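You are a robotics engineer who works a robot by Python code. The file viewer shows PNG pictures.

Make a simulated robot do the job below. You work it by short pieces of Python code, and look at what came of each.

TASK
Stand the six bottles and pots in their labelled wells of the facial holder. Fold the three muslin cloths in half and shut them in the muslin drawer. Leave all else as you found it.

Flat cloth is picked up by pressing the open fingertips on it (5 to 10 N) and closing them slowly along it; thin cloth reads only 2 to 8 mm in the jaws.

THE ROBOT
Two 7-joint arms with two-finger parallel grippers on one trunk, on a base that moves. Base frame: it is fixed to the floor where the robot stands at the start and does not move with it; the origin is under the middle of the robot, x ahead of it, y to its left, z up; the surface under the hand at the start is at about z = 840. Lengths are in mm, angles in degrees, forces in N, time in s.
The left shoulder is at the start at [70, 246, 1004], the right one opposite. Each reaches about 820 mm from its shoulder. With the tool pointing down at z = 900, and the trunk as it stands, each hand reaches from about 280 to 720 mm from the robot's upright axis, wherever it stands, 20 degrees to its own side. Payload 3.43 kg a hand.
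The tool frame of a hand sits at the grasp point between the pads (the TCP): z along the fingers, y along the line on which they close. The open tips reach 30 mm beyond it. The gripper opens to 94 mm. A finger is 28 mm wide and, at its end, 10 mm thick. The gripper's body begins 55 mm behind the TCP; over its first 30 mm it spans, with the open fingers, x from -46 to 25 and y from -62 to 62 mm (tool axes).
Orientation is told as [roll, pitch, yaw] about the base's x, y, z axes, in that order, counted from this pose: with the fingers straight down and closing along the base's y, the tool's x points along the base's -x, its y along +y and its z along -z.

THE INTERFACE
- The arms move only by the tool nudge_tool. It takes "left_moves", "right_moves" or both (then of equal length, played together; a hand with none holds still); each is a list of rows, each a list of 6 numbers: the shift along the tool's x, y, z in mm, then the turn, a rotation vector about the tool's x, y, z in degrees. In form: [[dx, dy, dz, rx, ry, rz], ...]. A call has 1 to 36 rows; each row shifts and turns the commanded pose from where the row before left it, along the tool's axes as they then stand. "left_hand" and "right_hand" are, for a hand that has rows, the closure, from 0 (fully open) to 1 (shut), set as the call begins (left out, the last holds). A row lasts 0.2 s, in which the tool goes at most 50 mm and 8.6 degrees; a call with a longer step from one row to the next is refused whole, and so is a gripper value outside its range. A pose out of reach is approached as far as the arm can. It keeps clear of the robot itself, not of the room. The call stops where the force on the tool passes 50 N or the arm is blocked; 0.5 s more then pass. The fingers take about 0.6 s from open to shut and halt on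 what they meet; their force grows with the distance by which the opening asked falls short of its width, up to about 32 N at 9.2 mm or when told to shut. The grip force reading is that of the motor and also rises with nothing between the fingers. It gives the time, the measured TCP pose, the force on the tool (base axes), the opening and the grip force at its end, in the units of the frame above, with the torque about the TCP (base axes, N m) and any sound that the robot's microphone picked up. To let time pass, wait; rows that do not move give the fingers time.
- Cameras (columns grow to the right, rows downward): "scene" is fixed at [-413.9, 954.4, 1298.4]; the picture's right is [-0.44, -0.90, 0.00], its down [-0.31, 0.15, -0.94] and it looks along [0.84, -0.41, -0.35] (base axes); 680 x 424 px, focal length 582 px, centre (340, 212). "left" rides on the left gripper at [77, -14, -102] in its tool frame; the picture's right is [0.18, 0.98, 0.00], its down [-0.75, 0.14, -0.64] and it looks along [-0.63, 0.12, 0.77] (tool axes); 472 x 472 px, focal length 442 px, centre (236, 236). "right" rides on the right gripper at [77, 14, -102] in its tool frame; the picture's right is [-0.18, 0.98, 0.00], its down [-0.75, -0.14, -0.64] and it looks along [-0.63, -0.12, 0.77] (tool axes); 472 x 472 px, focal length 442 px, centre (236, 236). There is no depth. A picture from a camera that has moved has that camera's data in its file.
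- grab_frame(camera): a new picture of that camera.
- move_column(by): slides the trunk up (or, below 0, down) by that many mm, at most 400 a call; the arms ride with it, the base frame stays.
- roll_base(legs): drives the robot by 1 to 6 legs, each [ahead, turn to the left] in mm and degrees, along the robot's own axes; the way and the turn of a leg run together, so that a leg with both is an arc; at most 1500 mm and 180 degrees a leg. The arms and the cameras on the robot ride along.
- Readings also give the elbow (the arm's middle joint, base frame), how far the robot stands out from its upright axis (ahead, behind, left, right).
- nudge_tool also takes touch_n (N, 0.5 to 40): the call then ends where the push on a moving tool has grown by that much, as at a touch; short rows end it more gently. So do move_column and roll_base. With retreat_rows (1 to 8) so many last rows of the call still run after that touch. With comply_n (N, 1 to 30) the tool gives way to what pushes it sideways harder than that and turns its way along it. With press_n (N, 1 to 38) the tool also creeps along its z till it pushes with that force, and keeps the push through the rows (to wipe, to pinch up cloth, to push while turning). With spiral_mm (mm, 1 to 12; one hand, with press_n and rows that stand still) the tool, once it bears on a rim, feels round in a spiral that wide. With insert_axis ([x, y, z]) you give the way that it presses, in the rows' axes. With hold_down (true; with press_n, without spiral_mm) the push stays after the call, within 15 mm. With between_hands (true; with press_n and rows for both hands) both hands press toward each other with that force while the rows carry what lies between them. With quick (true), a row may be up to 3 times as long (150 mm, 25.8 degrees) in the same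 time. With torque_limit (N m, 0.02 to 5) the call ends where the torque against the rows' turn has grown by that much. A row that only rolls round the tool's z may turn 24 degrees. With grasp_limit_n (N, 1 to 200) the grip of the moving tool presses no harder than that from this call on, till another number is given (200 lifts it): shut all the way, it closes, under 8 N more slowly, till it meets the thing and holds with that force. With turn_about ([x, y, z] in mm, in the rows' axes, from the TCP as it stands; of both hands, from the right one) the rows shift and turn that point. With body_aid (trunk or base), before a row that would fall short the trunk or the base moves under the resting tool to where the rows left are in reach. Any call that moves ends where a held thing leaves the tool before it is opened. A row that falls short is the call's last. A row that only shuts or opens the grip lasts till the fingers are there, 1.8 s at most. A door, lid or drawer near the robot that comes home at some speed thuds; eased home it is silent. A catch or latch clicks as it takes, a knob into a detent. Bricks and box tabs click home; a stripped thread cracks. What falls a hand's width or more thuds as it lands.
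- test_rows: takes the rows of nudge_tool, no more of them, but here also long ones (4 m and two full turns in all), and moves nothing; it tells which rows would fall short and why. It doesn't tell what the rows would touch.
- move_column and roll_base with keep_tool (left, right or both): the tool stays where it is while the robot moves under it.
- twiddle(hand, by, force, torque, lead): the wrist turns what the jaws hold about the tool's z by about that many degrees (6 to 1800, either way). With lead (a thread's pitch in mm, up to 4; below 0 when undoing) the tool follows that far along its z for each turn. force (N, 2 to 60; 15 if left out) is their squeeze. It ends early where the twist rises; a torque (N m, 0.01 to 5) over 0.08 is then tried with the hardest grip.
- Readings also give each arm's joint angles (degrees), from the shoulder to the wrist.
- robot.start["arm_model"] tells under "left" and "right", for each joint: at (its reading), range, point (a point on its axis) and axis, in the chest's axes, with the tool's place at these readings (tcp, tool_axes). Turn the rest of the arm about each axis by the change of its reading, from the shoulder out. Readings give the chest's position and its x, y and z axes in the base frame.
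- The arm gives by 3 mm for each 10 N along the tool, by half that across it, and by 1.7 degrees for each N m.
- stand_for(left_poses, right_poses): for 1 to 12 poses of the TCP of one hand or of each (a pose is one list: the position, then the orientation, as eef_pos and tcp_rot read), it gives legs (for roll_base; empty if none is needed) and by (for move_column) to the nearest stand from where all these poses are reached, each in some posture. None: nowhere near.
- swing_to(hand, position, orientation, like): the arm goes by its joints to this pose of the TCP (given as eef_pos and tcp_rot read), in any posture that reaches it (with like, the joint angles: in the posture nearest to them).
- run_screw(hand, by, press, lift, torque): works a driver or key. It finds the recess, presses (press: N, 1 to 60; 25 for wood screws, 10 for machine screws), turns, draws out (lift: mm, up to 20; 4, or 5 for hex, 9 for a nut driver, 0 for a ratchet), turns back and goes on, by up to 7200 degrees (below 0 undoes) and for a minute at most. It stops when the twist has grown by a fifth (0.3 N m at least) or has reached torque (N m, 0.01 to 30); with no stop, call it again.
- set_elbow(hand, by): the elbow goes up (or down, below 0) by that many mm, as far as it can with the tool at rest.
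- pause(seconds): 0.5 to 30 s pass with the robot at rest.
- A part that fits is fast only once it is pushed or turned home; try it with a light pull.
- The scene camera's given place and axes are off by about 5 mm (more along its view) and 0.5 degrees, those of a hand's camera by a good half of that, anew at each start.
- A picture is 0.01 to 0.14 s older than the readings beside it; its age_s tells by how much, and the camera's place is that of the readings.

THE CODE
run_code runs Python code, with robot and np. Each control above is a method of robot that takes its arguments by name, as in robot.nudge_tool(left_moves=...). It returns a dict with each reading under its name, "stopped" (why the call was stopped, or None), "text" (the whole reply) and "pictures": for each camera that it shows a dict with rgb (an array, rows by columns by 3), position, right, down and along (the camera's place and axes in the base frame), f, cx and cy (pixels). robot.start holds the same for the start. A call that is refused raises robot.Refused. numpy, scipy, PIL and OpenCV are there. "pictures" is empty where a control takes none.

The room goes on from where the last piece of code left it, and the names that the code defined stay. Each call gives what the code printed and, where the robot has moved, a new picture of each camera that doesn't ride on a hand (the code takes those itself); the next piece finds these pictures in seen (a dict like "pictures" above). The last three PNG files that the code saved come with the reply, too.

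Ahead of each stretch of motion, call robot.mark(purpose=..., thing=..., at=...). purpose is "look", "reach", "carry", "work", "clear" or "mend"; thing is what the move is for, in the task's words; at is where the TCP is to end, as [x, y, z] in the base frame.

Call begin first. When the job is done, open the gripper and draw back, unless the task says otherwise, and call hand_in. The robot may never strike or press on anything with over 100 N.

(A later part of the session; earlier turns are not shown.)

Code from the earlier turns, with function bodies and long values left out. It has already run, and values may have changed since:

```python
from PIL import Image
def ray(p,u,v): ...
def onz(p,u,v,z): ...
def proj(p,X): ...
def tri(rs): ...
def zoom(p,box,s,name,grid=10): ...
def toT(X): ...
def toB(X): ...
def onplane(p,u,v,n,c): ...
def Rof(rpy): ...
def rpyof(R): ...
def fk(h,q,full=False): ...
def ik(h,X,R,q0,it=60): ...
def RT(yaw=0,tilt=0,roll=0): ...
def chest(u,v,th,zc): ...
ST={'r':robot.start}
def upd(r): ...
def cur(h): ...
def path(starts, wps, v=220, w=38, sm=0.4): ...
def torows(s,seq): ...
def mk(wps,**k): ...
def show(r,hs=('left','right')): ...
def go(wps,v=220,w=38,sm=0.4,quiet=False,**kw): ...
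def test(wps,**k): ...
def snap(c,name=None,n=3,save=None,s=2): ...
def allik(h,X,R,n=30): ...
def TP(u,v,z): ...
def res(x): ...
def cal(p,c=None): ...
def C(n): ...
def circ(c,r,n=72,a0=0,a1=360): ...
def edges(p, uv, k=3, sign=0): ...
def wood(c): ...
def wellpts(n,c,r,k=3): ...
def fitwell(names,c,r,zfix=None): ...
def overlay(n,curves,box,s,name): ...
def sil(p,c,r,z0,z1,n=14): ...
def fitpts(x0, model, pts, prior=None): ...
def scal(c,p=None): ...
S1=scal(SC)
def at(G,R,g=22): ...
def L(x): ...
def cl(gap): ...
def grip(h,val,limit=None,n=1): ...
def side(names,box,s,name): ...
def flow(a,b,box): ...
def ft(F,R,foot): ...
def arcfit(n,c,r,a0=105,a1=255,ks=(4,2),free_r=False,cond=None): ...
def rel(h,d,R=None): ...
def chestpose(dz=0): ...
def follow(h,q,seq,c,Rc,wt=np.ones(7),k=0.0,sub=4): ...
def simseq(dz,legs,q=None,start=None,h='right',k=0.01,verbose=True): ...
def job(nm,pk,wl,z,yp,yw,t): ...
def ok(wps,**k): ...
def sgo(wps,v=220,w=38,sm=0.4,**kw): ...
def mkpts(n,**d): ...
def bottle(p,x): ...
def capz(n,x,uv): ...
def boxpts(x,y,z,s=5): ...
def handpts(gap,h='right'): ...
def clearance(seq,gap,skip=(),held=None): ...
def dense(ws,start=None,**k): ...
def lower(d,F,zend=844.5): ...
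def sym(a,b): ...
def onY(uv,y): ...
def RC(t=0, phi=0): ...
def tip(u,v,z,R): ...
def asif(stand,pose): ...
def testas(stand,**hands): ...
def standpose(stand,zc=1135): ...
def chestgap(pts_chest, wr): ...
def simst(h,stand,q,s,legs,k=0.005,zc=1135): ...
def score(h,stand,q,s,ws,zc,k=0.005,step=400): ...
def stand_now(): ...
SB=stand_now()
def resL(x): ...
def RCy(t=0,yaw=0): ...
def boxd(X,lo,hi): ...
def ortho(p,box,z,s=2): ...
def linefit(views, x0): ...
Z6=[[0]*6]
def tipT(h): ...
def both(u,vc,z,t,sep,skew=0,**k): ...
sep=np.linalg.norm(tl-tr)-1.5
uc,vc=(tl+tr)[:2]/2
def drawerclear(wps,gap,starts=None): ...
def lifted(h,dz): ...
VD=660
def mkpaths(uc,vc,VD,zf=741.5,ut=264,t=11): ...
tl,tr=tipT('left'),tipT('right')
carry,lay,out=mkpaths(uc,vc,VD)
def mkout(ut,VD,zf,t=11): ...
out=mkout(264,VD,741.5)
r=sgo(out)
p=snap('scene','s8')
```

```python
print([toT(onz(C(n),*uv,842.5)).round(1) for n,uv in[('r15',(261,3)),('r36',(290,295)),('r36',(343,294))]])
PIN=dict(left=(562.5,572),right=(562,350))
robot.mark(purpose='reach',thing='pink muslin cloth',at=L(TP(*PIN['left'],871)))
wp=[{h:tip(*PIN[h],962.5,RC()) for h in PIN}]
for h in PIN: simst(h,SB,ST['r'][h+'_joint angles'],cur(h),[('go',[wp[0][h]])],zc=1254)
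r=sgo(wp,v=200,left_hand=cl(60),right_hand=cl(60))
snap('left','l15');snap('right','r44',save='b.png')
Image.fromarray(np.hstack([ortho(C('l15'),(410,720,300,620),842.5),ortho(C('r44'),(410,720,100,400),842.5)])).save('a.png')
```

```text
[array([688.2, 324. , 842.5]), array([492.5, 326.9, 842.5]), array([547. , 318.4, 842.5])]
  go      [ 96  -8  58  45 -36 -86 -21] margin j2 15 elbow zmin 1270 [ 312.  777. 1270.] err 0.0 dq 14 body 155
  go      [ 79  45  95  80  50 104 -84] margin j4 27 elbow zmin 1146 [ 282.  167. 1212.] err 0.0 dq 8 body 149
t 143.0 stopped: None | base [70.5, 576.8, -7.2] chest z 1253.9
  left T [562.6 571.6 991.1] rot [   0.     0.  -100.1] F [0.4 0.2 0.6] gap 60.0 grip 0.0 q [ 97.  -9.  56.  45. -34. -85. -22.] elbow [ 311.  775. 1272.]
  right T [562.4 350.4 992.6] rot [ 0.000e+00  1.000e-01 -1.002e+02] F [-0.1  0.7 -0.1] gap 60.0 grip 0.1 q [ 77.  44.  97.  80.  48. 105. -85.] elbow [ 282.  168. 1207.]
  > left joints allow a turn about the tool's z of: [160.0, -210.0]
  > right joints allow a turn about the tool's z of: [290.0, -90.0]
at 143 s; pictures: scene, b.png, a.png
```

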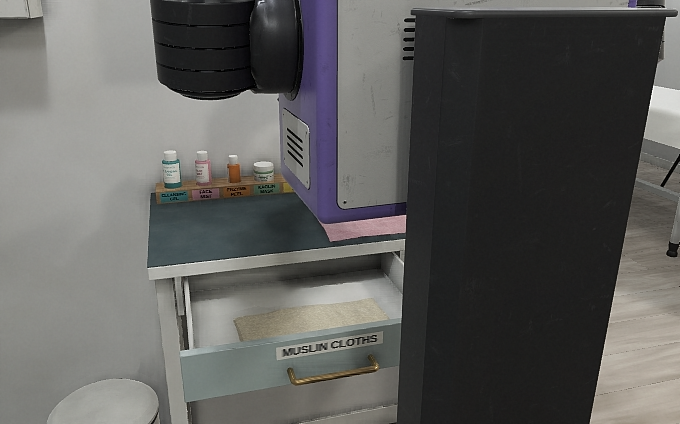

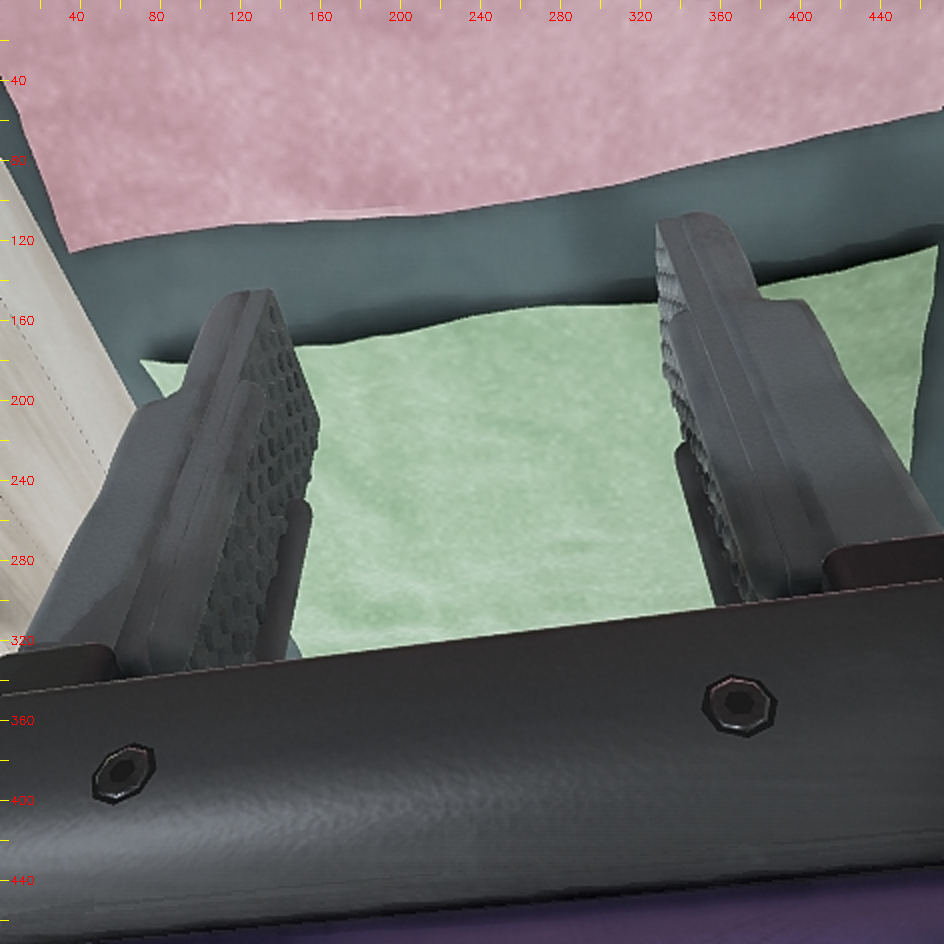

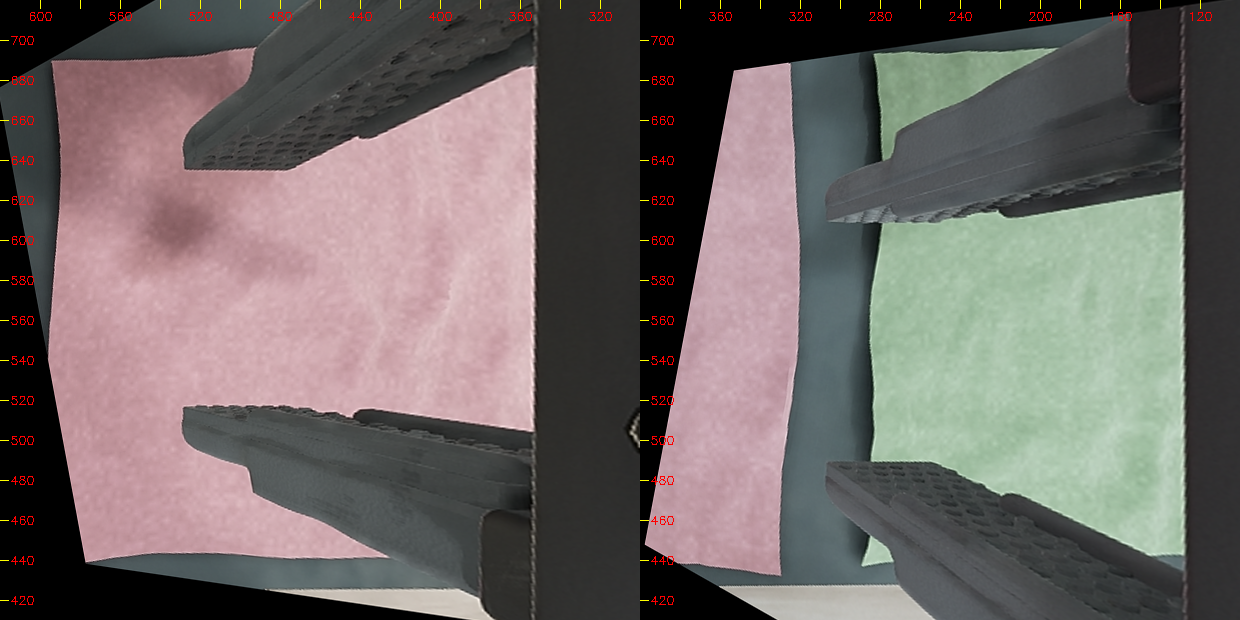

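```python
print([toT(onz(C('r44'),*uv,842.5)).round(1) for uv in[(69.5,179.5),(469,122.5),(34,126.5)]])
def pinch(name):
    robot.mark(purpose='work',thing=name,at=L(cur('left')[0]-[0,0,6]))
    r=upd(robot.nudge_tool(left_moves=Z6*5,right_moves=Z6*5,press_n=7));show(r)
    assert r['left_force'][2]>4 and r['right_force'][2]>4
    r=upd(robot.nudge_tool(left_moves=Z6*6,right_moves=Z6*6,press_n=7,left_hand=1.0,right_hand=1.0,grasp_limit_n=22));show(r)
r=upd(robot.move_column(by=-114));show(r)
pinch('pink muslin cloth')
snap('left','l16');snap('right','r45');side(['l16','r45'],(50,0,422,330),2,'a.png')
```

```text
[array([437.2, 289.9, 842.5]), array([693.3, 283.4, 842.5]), array([431.9, 329.8, 842.5])]
t 144.9 stopped: None | base [70.5, 576.8, -7.2] chest z 1139.9
  left T [562.5 571.9 878.4] rot [ 2.000e-01  1.000e-01 -1.001e+02] F [0.6 0.  0.4] gap 60.0 grip 0.0 q [ 96.  -8.  58.  45. -36. -86. -21.] elbow [ 312.  778. 1156.]
  right T [561.9 350.2 879.9] rot [ 1.000e-01  0.000e+00 -1.002e+02] F [0.2 1.  0.1] gap 60.0 grip 0.0 q [ 77.  44.  98.  80.  48. 105. -85.] elbow [ 281.  167. 1093.]
t 146.2 stopped: None | base [70.5, 576.8, -7.2] chest z 1140.2
  left T [562.5 571.7 870.8] rot [   0.2   -0.1 -100. ] F [ 1.8 -1.9  7.2] gap 60.0 grip 0.1 q [ 95.  -9.  58.  44. -37. -85. -22.] elbow [ 312.  776. 1151.]
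  right T [562.8 350.3 870.6] rot [ 1.000e-01  0.000e+00 -1.002e+02] F [1.6 0.8 6.6] gap 60.0 grip 0.1 q [ 76.  44.  97.  79.  48. 104. -85.] elbow [ 283.  170. 1089.]
  > left joints allow a turn about the tool's z of: [160.0, -210.0]
  > right joints allow a turn about the tool's z of: [280.0, -90.0]
t 149.4 stopped: None | base [70.5, 576.8, -7.2] chest z 1140.0
  left T [560.4 571.7 870.7] rot [ -0.1  -0.1 -99.8] F [-4.1 -0.5  8.3] gap 2.2 grip 19.2 q [ 95.  -9.  58.  44. -36. -85. -21.] elbow [ 312.  776. 1151.]
  right T [561.6 351.2 870.8] rot [   0.5    0.  -100. ] F [1.3 2.5 6.2] gap 2.2 grip 19.4 q [ 76.  44.  97.  80.  48. 103. -84.] elbow [ 282.  169. 1089.]
  > left joints allow a turn about the tool's z of: [160.0, -210.0]
  > right joints allow a turn about the tool's z of: [280.0, -90.0]
at 149 s; pictures: scene, a.png
```

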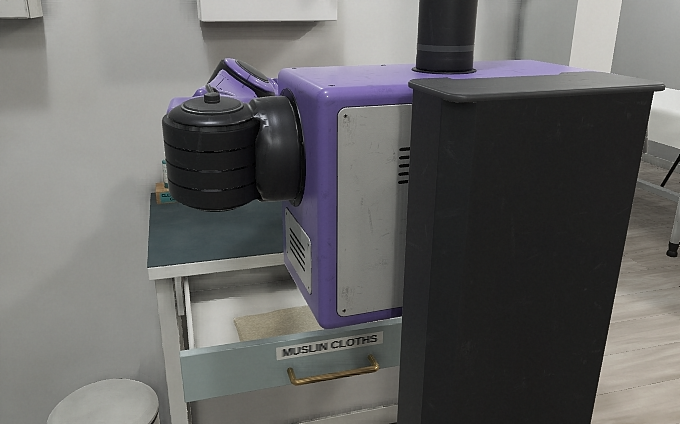

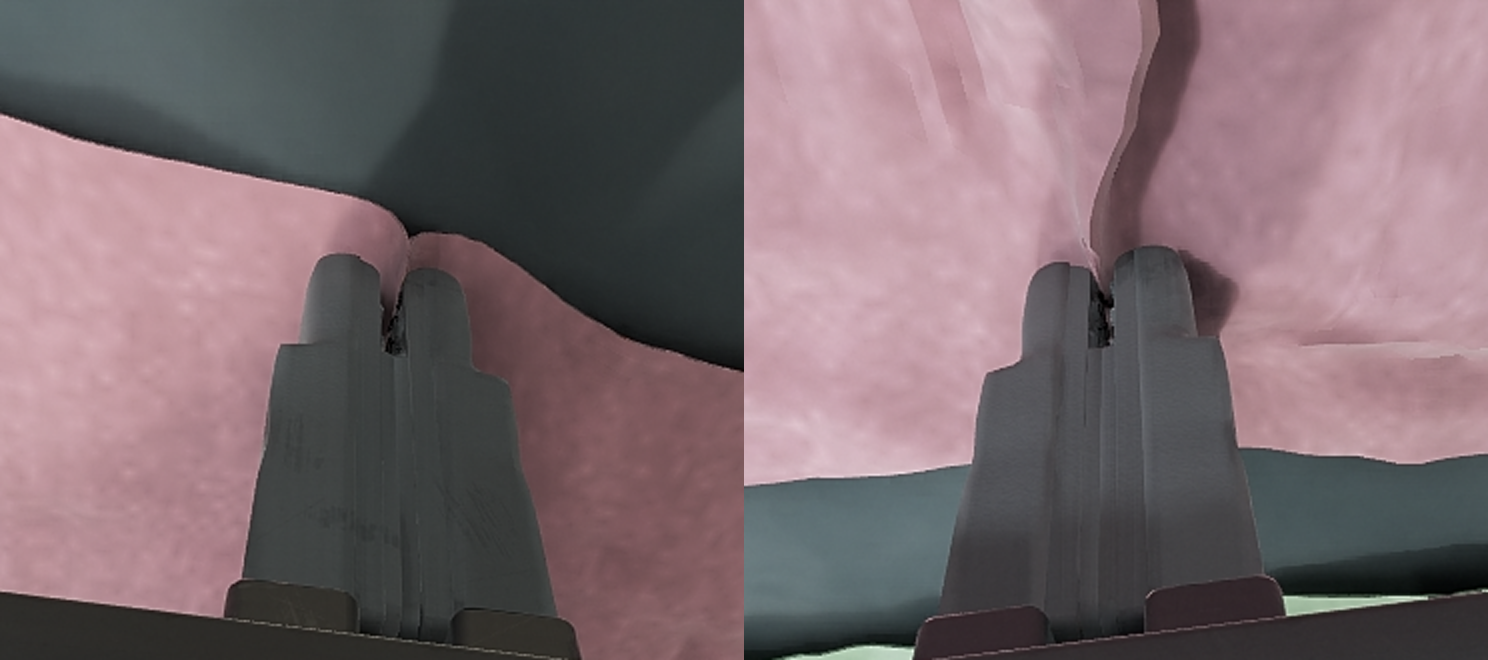

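```python
tl,tr=tipT('left'),tipT('right');sep=np.linalg.norm(tl-tr)-1.0;uc,vc=(tl+tr)[:2]/2;print(sep,uc,vc)
robot.mark(purpose='work',thing='pink muslin cloth',at=L(cur('left')[0]+[0,0,115]))
r=upd(robot.move_column(by=115));show(r)
snap('left','l17');snap('right','r46');side(['l17','r46'],(50,0,422,330),2,'a.png')
```

```text
219.46084426118233 561.0802874668946 461.44662896990815
t 151.3 stopped: None | base [70.5, 576.8, -7.2] chest z 1253.9
  left T [562.4 572.3 981.5] rot [  0.   -0.1 -99.8] F [-0.6 -0.3  0. ] gap 2.2 grip 20.0 q [ 96.  -9.  57.  44. -36. -85. -22.] elbow [ 311.  774. 1265.]
  right T [562.8 350.5 980.9] rot [   0.2    0.  -100.1] F [-0.1  1.  -0.5] gap 2.2 grip 19.3 q [ 76.  44.  97.  79.  49. 103. -84.] elbow [ 282.  169. 1203.]
at 152 s; pictures: scene, a.png
```

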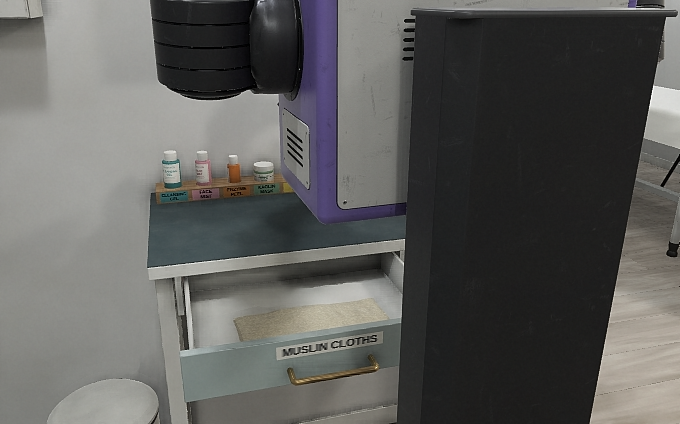

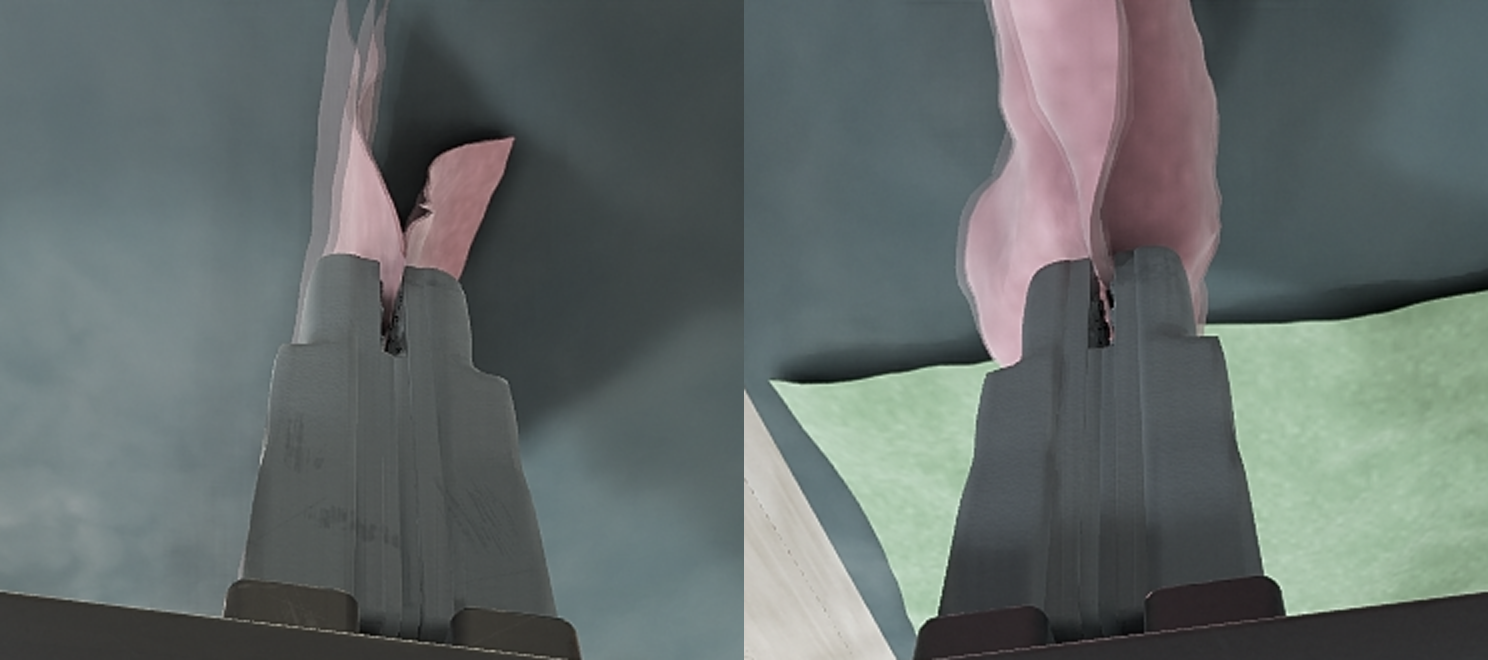

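```python
sep=220.3
carry=[both(uc-12,vc+4,974,0,sep,0,v=90),both(440,VD-50,976,0,sep,v=160),both(392,VD,960,0,sep,-1,v=130),both(390,VD,895,0,sep,-1,v=110)]
robot.mark(purpose='carry',thing='pink muslin cloth',at=L(both(264,VD,754,11,sep)['left'][0]))
r=sgo(carry);print(tipT('left'),tipT('right'))
snap('left','l18',n=1);snap('right','r47',n=1);side(['l18','r47'],(50,0,422,330),2,'a.png');p=snap('scene','s9',n=1);zoom(p,(200,190,410,350),7,'c.png')
```

```text
t 155.6 stopped: None | base [70.5, 576.8, -7.2] chest z 1255.2
  left T [390.3 770.5 925.9] rot [   0.     0.3 -100.3] F [0.6 0.4 0.1] gap 2.2 grip 19.4 q [113.  35.  40. 113. -70. -58.  -9.] elbow [ 256.  990. 1330.]
  right T [390.4 549.2 925.5] rot [  -0.2    0.2 -100. ] F [-0.4  1.  -0.2] gap 2.2 grip 19.1 q [ 66.  31.  93. 106.  35. 104. -44.] elbow [ 298.  228. 1148.]
  > left joints allow a turn about the tool's z of: [170.0, -270.0]
  > right joints allow a turn about the tool's z of: [290.0, -140.0]
[390.34280198 770.66436229 895.90041123] [390.31276171 549.30188702 895.50036554]
at 156 s; pictures: scene, a.png, c.png
```

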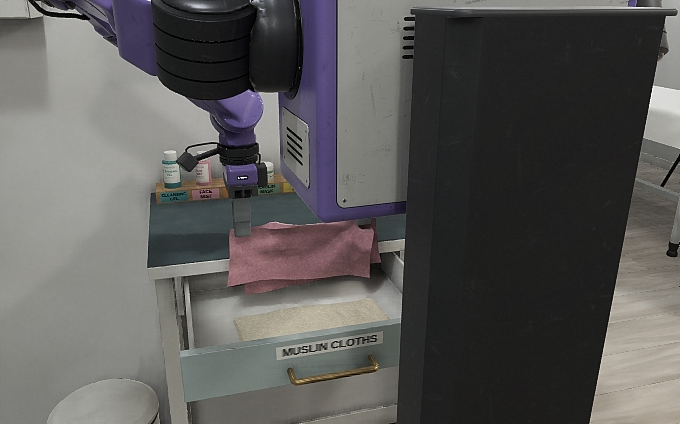

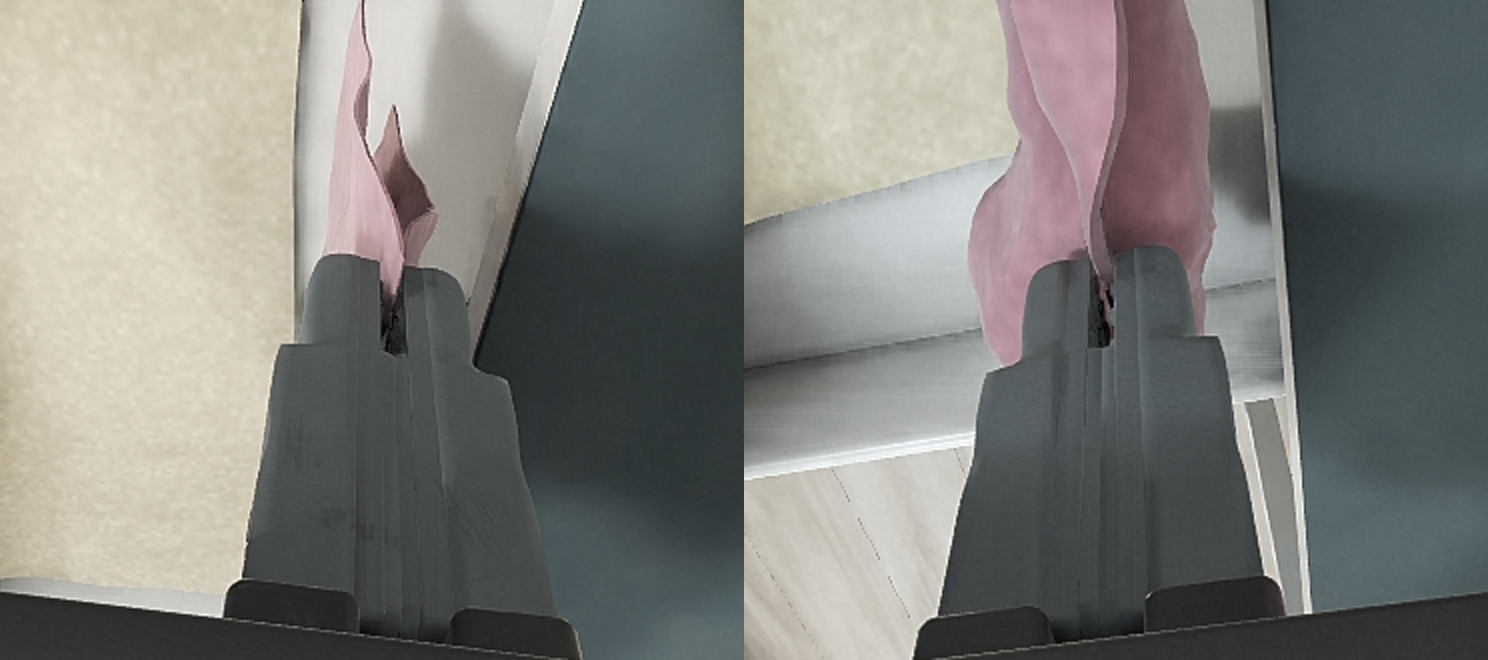

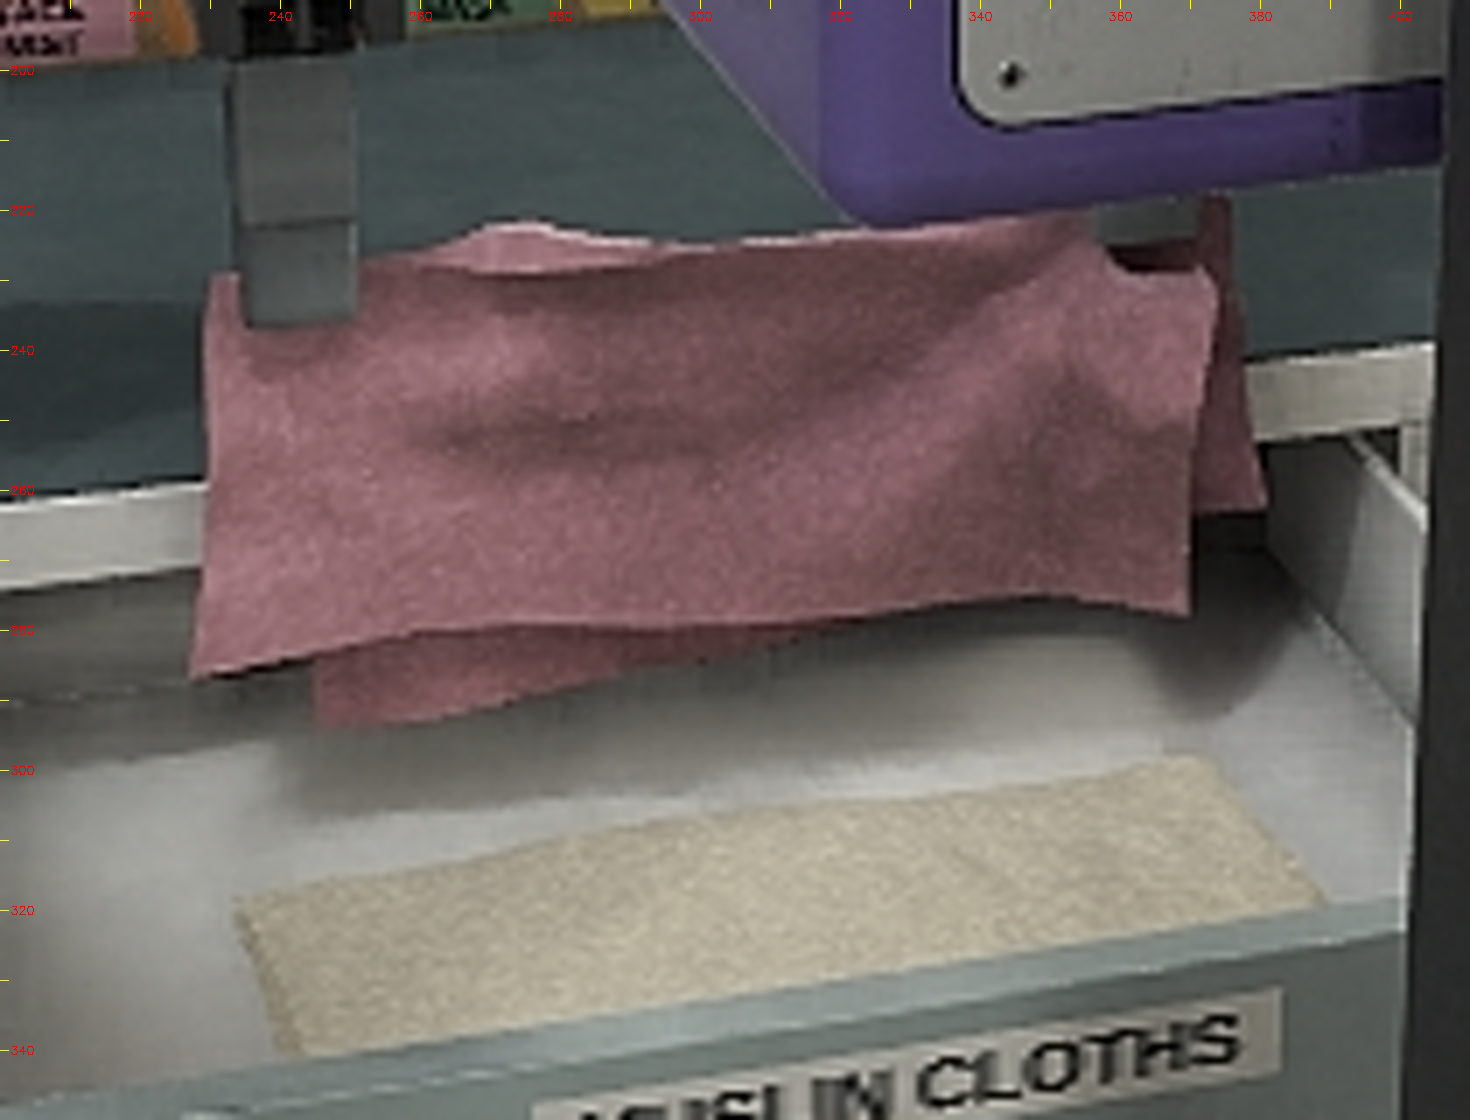

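```python
def mklay(ut,VD,zf,t=11):
    return [both(390,VD,zf+124,0,sep,-1,v=80),both(ut+98,VD,zf+107,2,sep,-1,v=70),both(ut+11,VD,zf+16,t-1,sep,-1,v=90),both(ut,VD,zf+8,t,sep,-1,v=50)]
lay=mklay(273,VD,744.5);print(drawerclear(lay,3))
r=sgo(lay);print(tipT('left'),tipT('right'))
snap('left','l19');snap('right','r48');side(['l19','r48'],(100,0,472,340),2,'a.png');p=snap('scene','s10');zoom(p,(200,260,410,360),7,'c.png')
```

```text
{'l_front': 16, 'l_table': 32, 'l_floor': 9, 'r_front': 17, 'r_table': 30, 'r_rw': 38, 'r_floor': 9}
t 159.4 stopped: None | base [70.5, 576.8, -7.2] chest z 1255.3
  left T [266.2 770.5 782.4] rot [ 1.110e+01 -1.000e-01 -1.002e+02] F [ 0.5 -0.4  0.6] gap 2.2 grip 19.5 q [  87.   35.   33.  122. -132.  -58.   39.] elbow [ 262.  995. 1217.]
  right T [268.7 549.7 782.5] rot [  10.9   -0.3 -100.1] F [0.1 0.6 0.3] gap 2.2 grip 19.4 q [ 47.  29.  77. 112.   2.  93. -20.] elbow [ 246.  231. 1069.]
  > left joints allow a turn about the tool's z of: [280.0, -160.0]
  > right joints allow a turn about the tool's z of: [260.0, -230.0]
[272.00602205 770.39936203 752.96126492] [274.42253865 549.53310565 753.04164243]
at 159 s; pictures: scene, a.png, c.png
```

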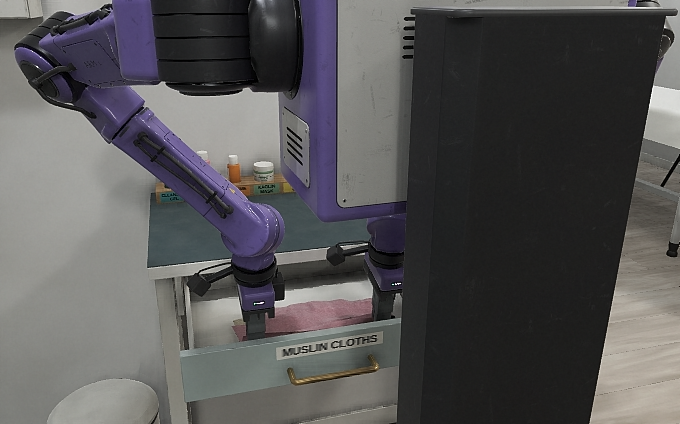

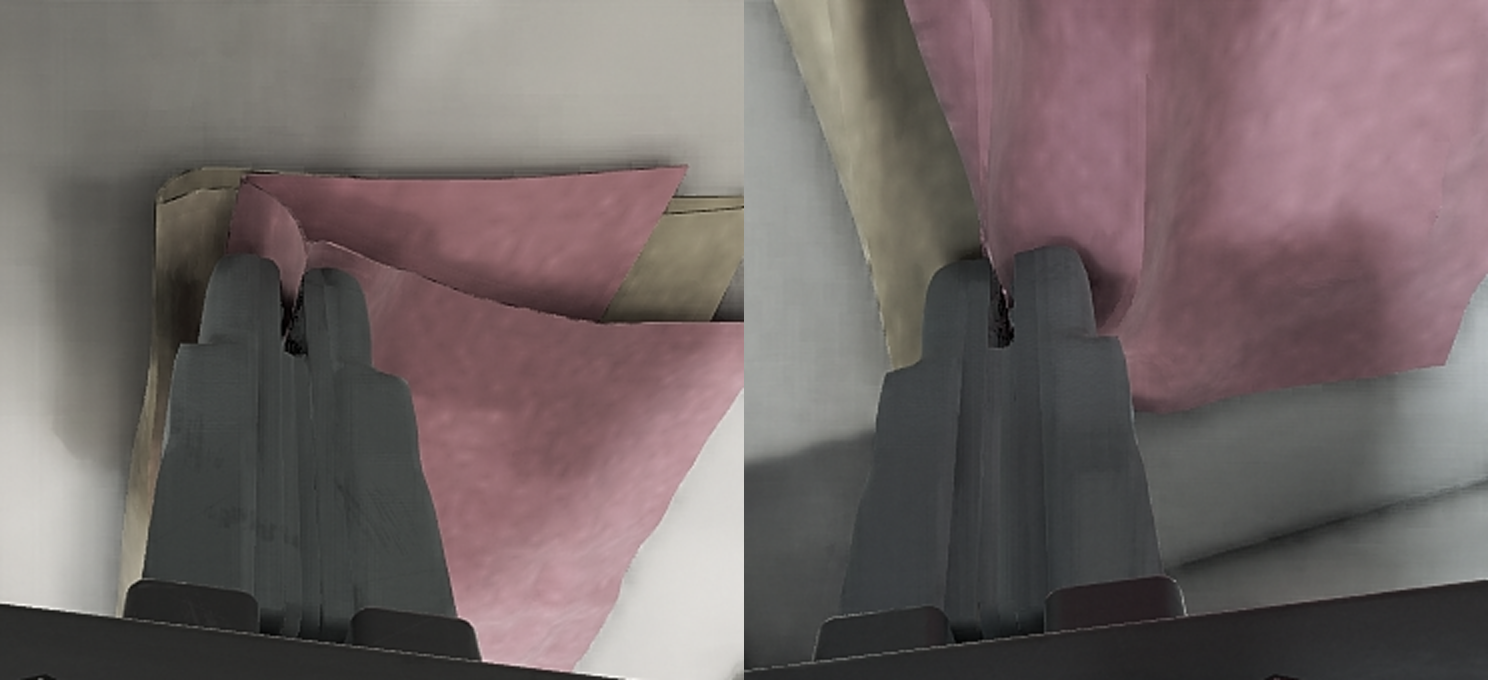

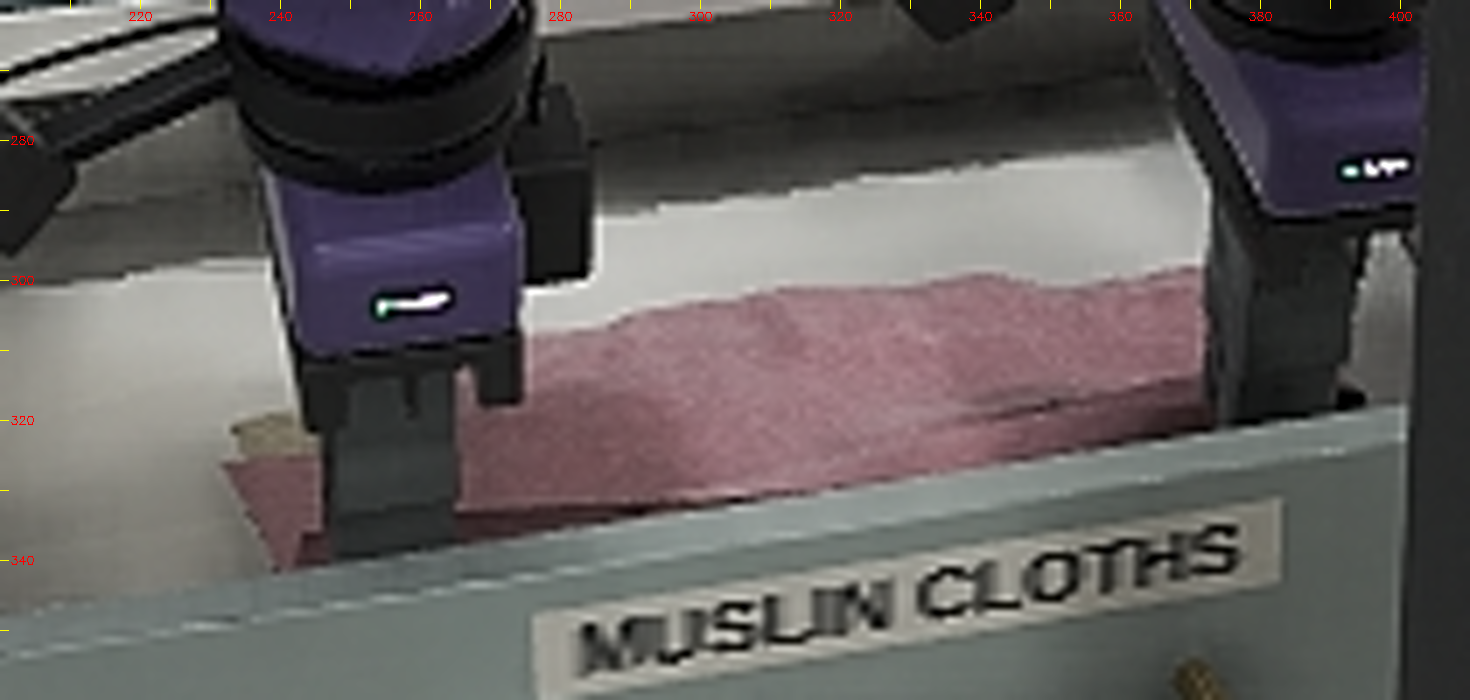

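```python
robot.mark(purpose='clear',thing='pink muslin cloth',at=L(TP(335,771,935)))
r=upd(robot.nudge_tool(left_moves=Z6*2,right_moves=Z6*2,left_hand=cl(22),right_hand=cl(22)))
out=mkout(273,VD,746);out[-1]=dict(left=tip(330,800,905,RC()),right=tip(330,575,905,RC()),v=190);print(drawerclear(out,22))
r=sgo(out)
snap('left','l20',save='a.png');snap('right','r49');p=snap('scene','s11');zoom(p,(200,260,410,360),7,'c.png')
Image.fromarray(np.hstack([ortho(C('l20'),(200,420,480,840),746,3),ortho(C('r49'),(200,420,460,620),746,3)])).save('b.png')
```

```text
{'l_front': 17, 'l_floor': 8, 'r_front': 17, 'r_rw': 39, 'r_floor': 8}
t 162.6 stopped: None | base [70.4, 576.8, -7.2] chest z 1255.3
  left T [330.  800.1 935.1] rot [  -0.3   -0.1 -100. ] F [0.3 0.2 0.3] gap 22.1 grip 0.0 q [121.  43.  31. 127. -77. -56.  -5.] elbow [ 220. 1024. 1350.]
  right T [329.2 575.1 935.2] rot [ 3.000e-01  1.000e-01 -1.001e+02] F [0.1 0.5 0.1] gap 22.1 grip 0.0 q [ 64.  28.  92. 115.  29. 110. -36.] elbow [ 297.  241. 1137.]
  > left joints allow a turn about the tool's z of: [170.0, -290.0]
  > right joints allow a turn about the tool's z of: [270.0, -160.0]
at 163 s; pictures: scene, a.png, c.png, b.png
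```

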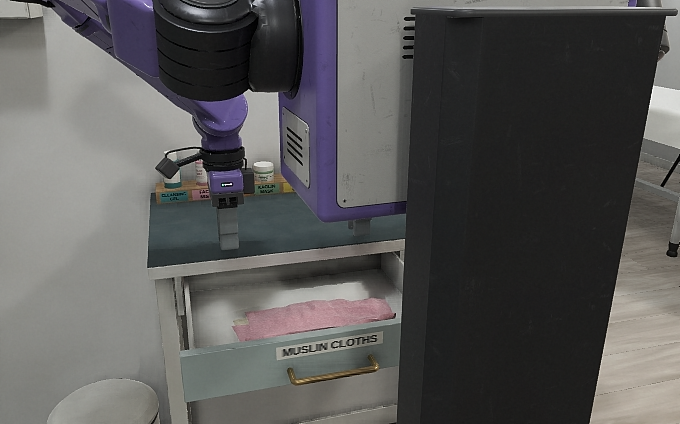

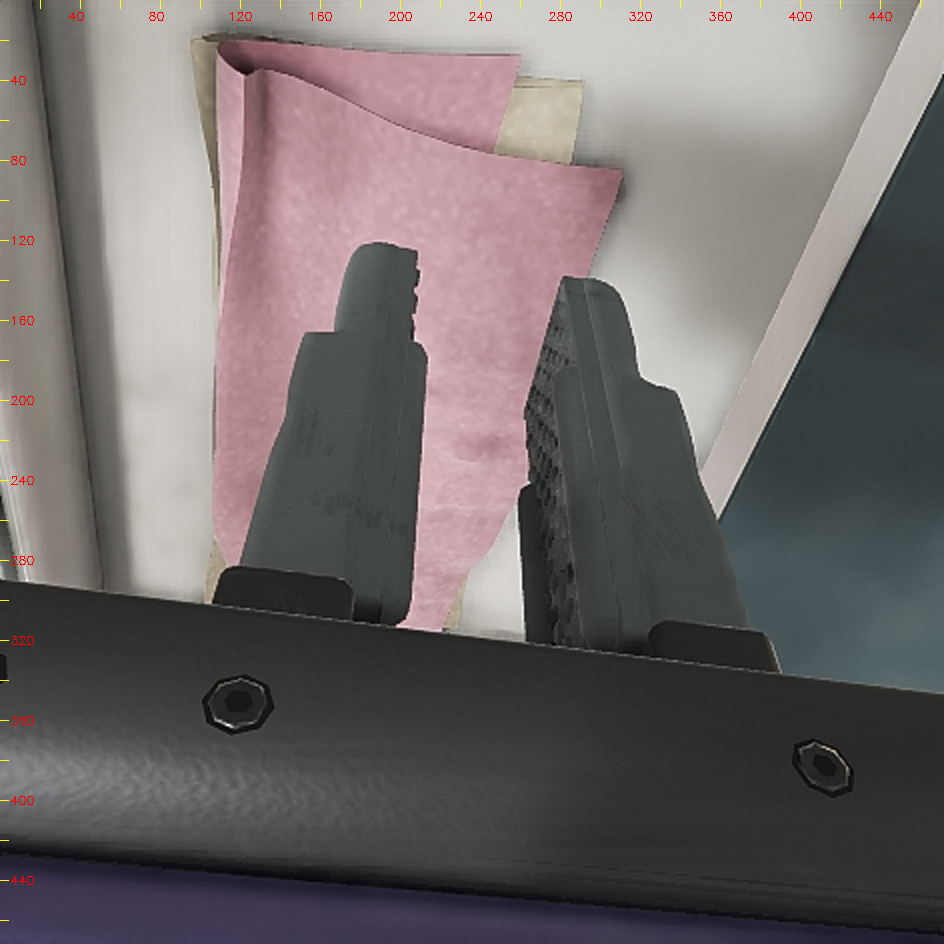

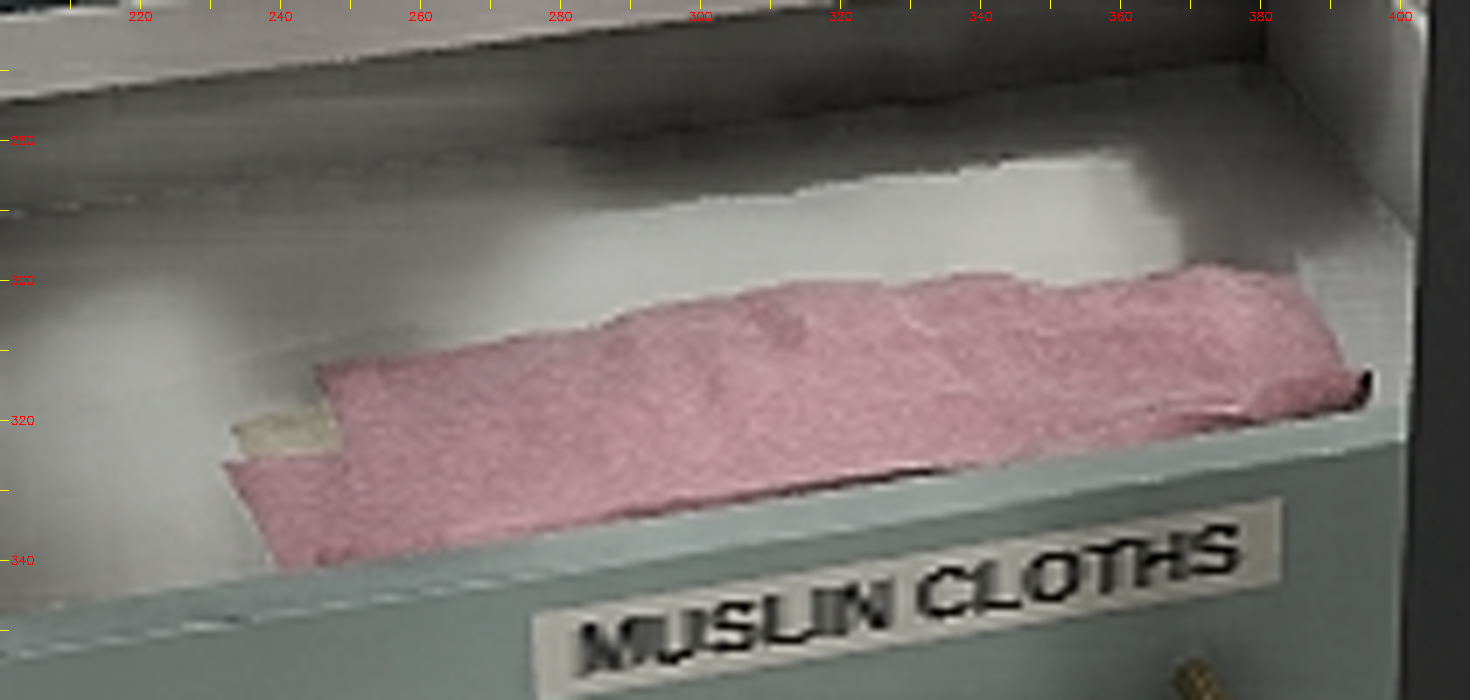

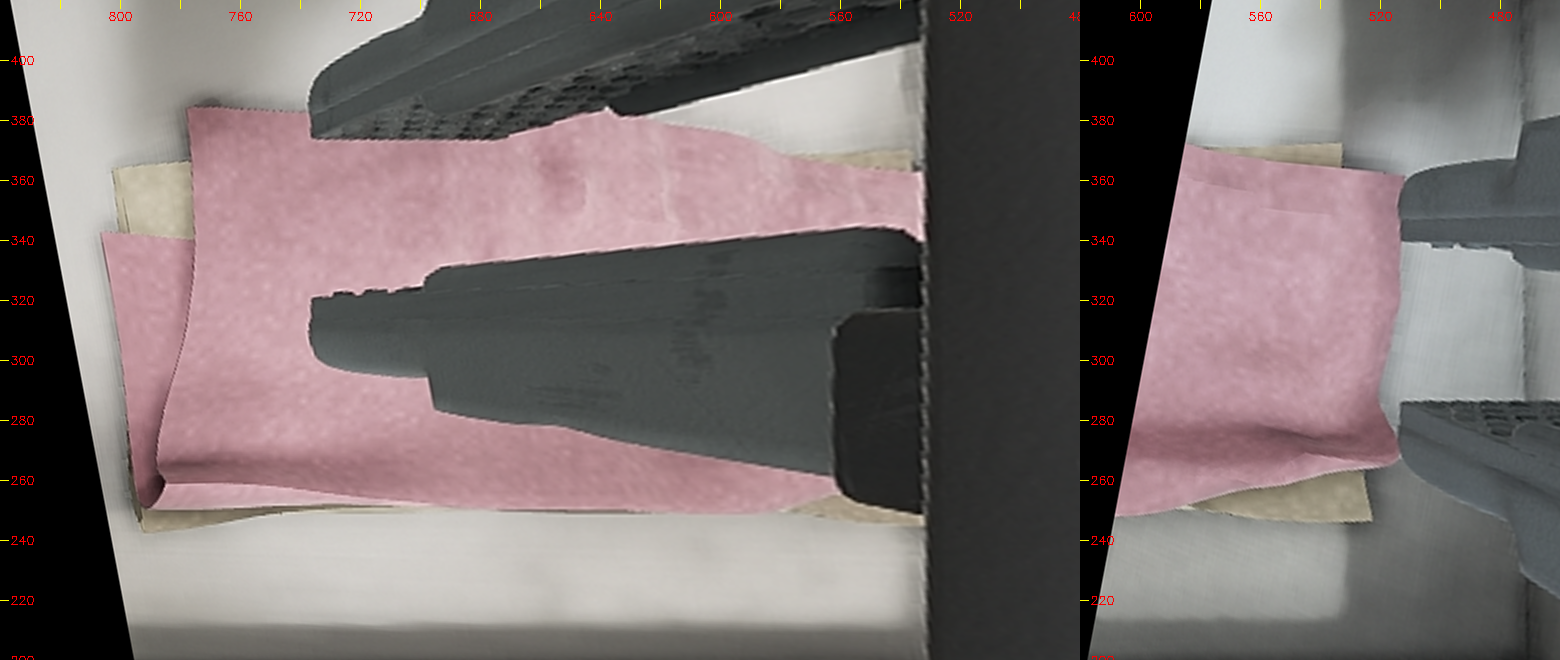

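```python
for nm,a,b_ in[('top-left',(311.7,85),(244.7,312.2)),('bottom-left',(260,27.7),(231.6,326.3)),('cream corner',(292,40.5),(233,321.2))]:
    X,e=tri([ray(C('l20'),*a),ray(S1,*b_)]);print(nm,toT(X).round(1),np.round(e,1),toT(onz(C('l20'),*a,744)).round(1))
print('table edge top',[toT(onz(C('l20'),*uv,840.3)).round(1) for uv in[(471,11),(360,259)]],'bottom',[toT(onz(C('l20'),*uv,816)).round(1) for uv in[(456,1),(350,233)]])
print('from right',[toT(onz(C('r47'),*uv,840.3)).round(1) for uv in[(50+(1268-744)/2,5),(50+(1308-744)/2,300)]])
Image.fromarray(np.vstack([ortho(C('l14'),(330,400,660,820),744,6),ortho(C('l20'),(330,400,660,820),744,6)])).save('a.png')
R180=RT(-180,0)
ws=[tip(372,760,880,RT(-150,0)),tip(386,752,830,R180),tip(386,752,742,R180),tip(340,770,800,R180),tip(345,790,750,R180),tip(345,790,900,R180)]
simst('left',SB,ST['r']['left_joint angles'],cur('left'),[('c',ws[:3]),('d',ws[3:])],zc=1255)
print(robot.test_rows(left_moves=torows(cur('left'),ws))['text'])
```

```text
top-left [385.  776.2 743.3] [0.8 0.8] [384.7 777.2 744. ]
bottom-left [342.8 804.8 742.9] [0.9 0.9] [342.6 806.  744. ]
cream corner [365.  800.2 739.6] [1. 1.] [364.1 802.4 744. ]
table edge top [array([416.7, 852. , 840.3]), array([421.8, 712.8, 840.3])] bottom [array([420.4, 851.2, 816. ]), array([420.3, 713. , 816. ])]
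from right [array([425. , 581.1, 840.3]), array([424.8, 412. , 840.3])]
  c       [ 85  26  44  94 -87 -49 -96] margin j4 17 elbow zmin 1212 [ 286.  952. 1212.] err 0.0 dq 8 body 171
  d       [113  45  40 124 -77 -63 -93] margin j4 20 elbow zmin 1220 [ 225. 1031. 1320.] err 0.0 dq 7 body 181
every row is in reach
at 163 s; pictures: scene, a.png
```

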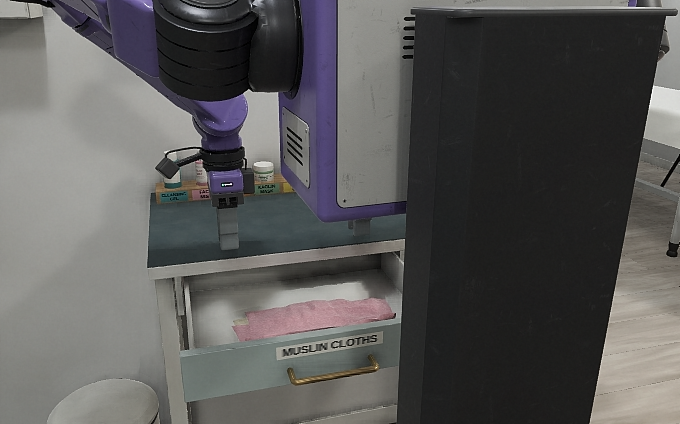

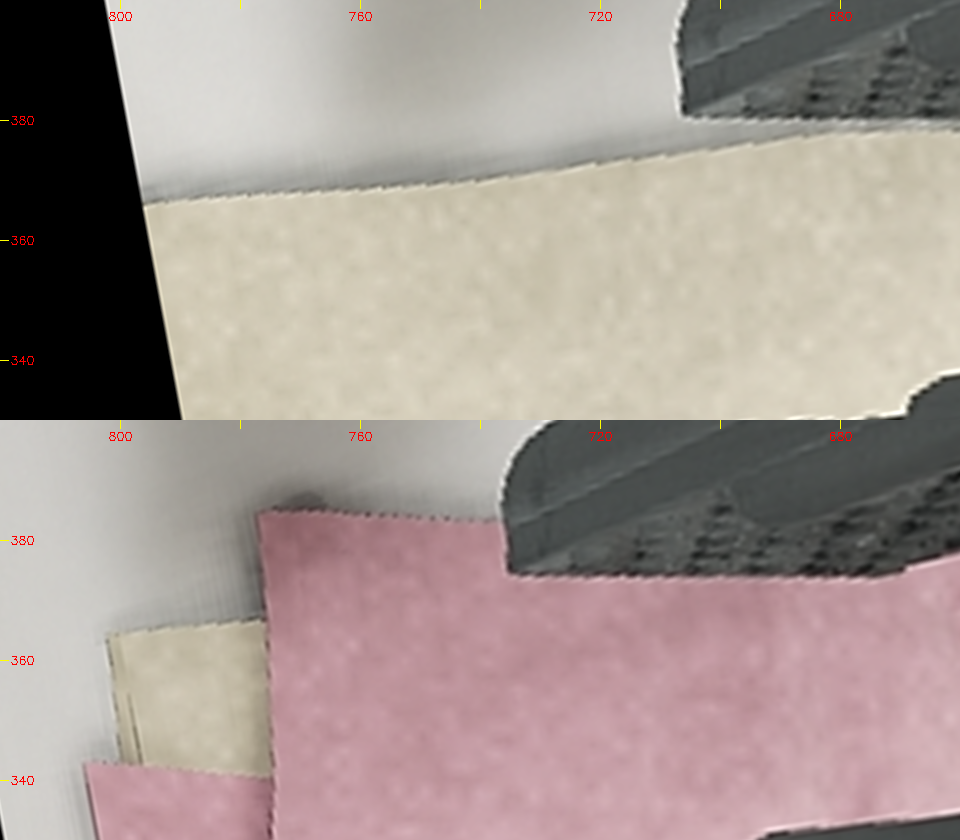

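```python
wp=[dict(left=tip(372,758,850,RT(-165,0))),dict(left=tip(385.5,751,795,R180),v=110),dict(left=tip(385.5,751,748.5,R180),v=70)]
print(drawerclear(wp,32,{'left':cur('left')}))
robot.mark(purpose='mend',thing='pink muslin cloth',at=L(wp[-1]['left'][0]))
r=sgo(wp,v=150,left_hand=cl(32));print(tipT('left'))
snap('left','l21',save='a.png');p=snap('scene','s12');zoom(p,(200,230,340,360),8,'c.png')
```

```text
{'l_table': 6, 'l_floor': 7}
t 166.8 stopped: None | base [70.5, 576.8, -7.2] chest z 1255.0
  left T [386.2 751.3 778.3] rot [0.0e+00 1.0e-01 1.7e+02] F [0.1 0.5 0.9] gap 32.2 grip 0.0 q [ 87.  26.  42.  95. -86. -49. -96.] elbow [ 289.  950. 1221.]
  > left joints allow a turn about the tool's z of: [70.0, -360.0]
[386.29775025 751.29237491 748.30004569]
at 167 s; pictures: scene, a.png, c.png
```

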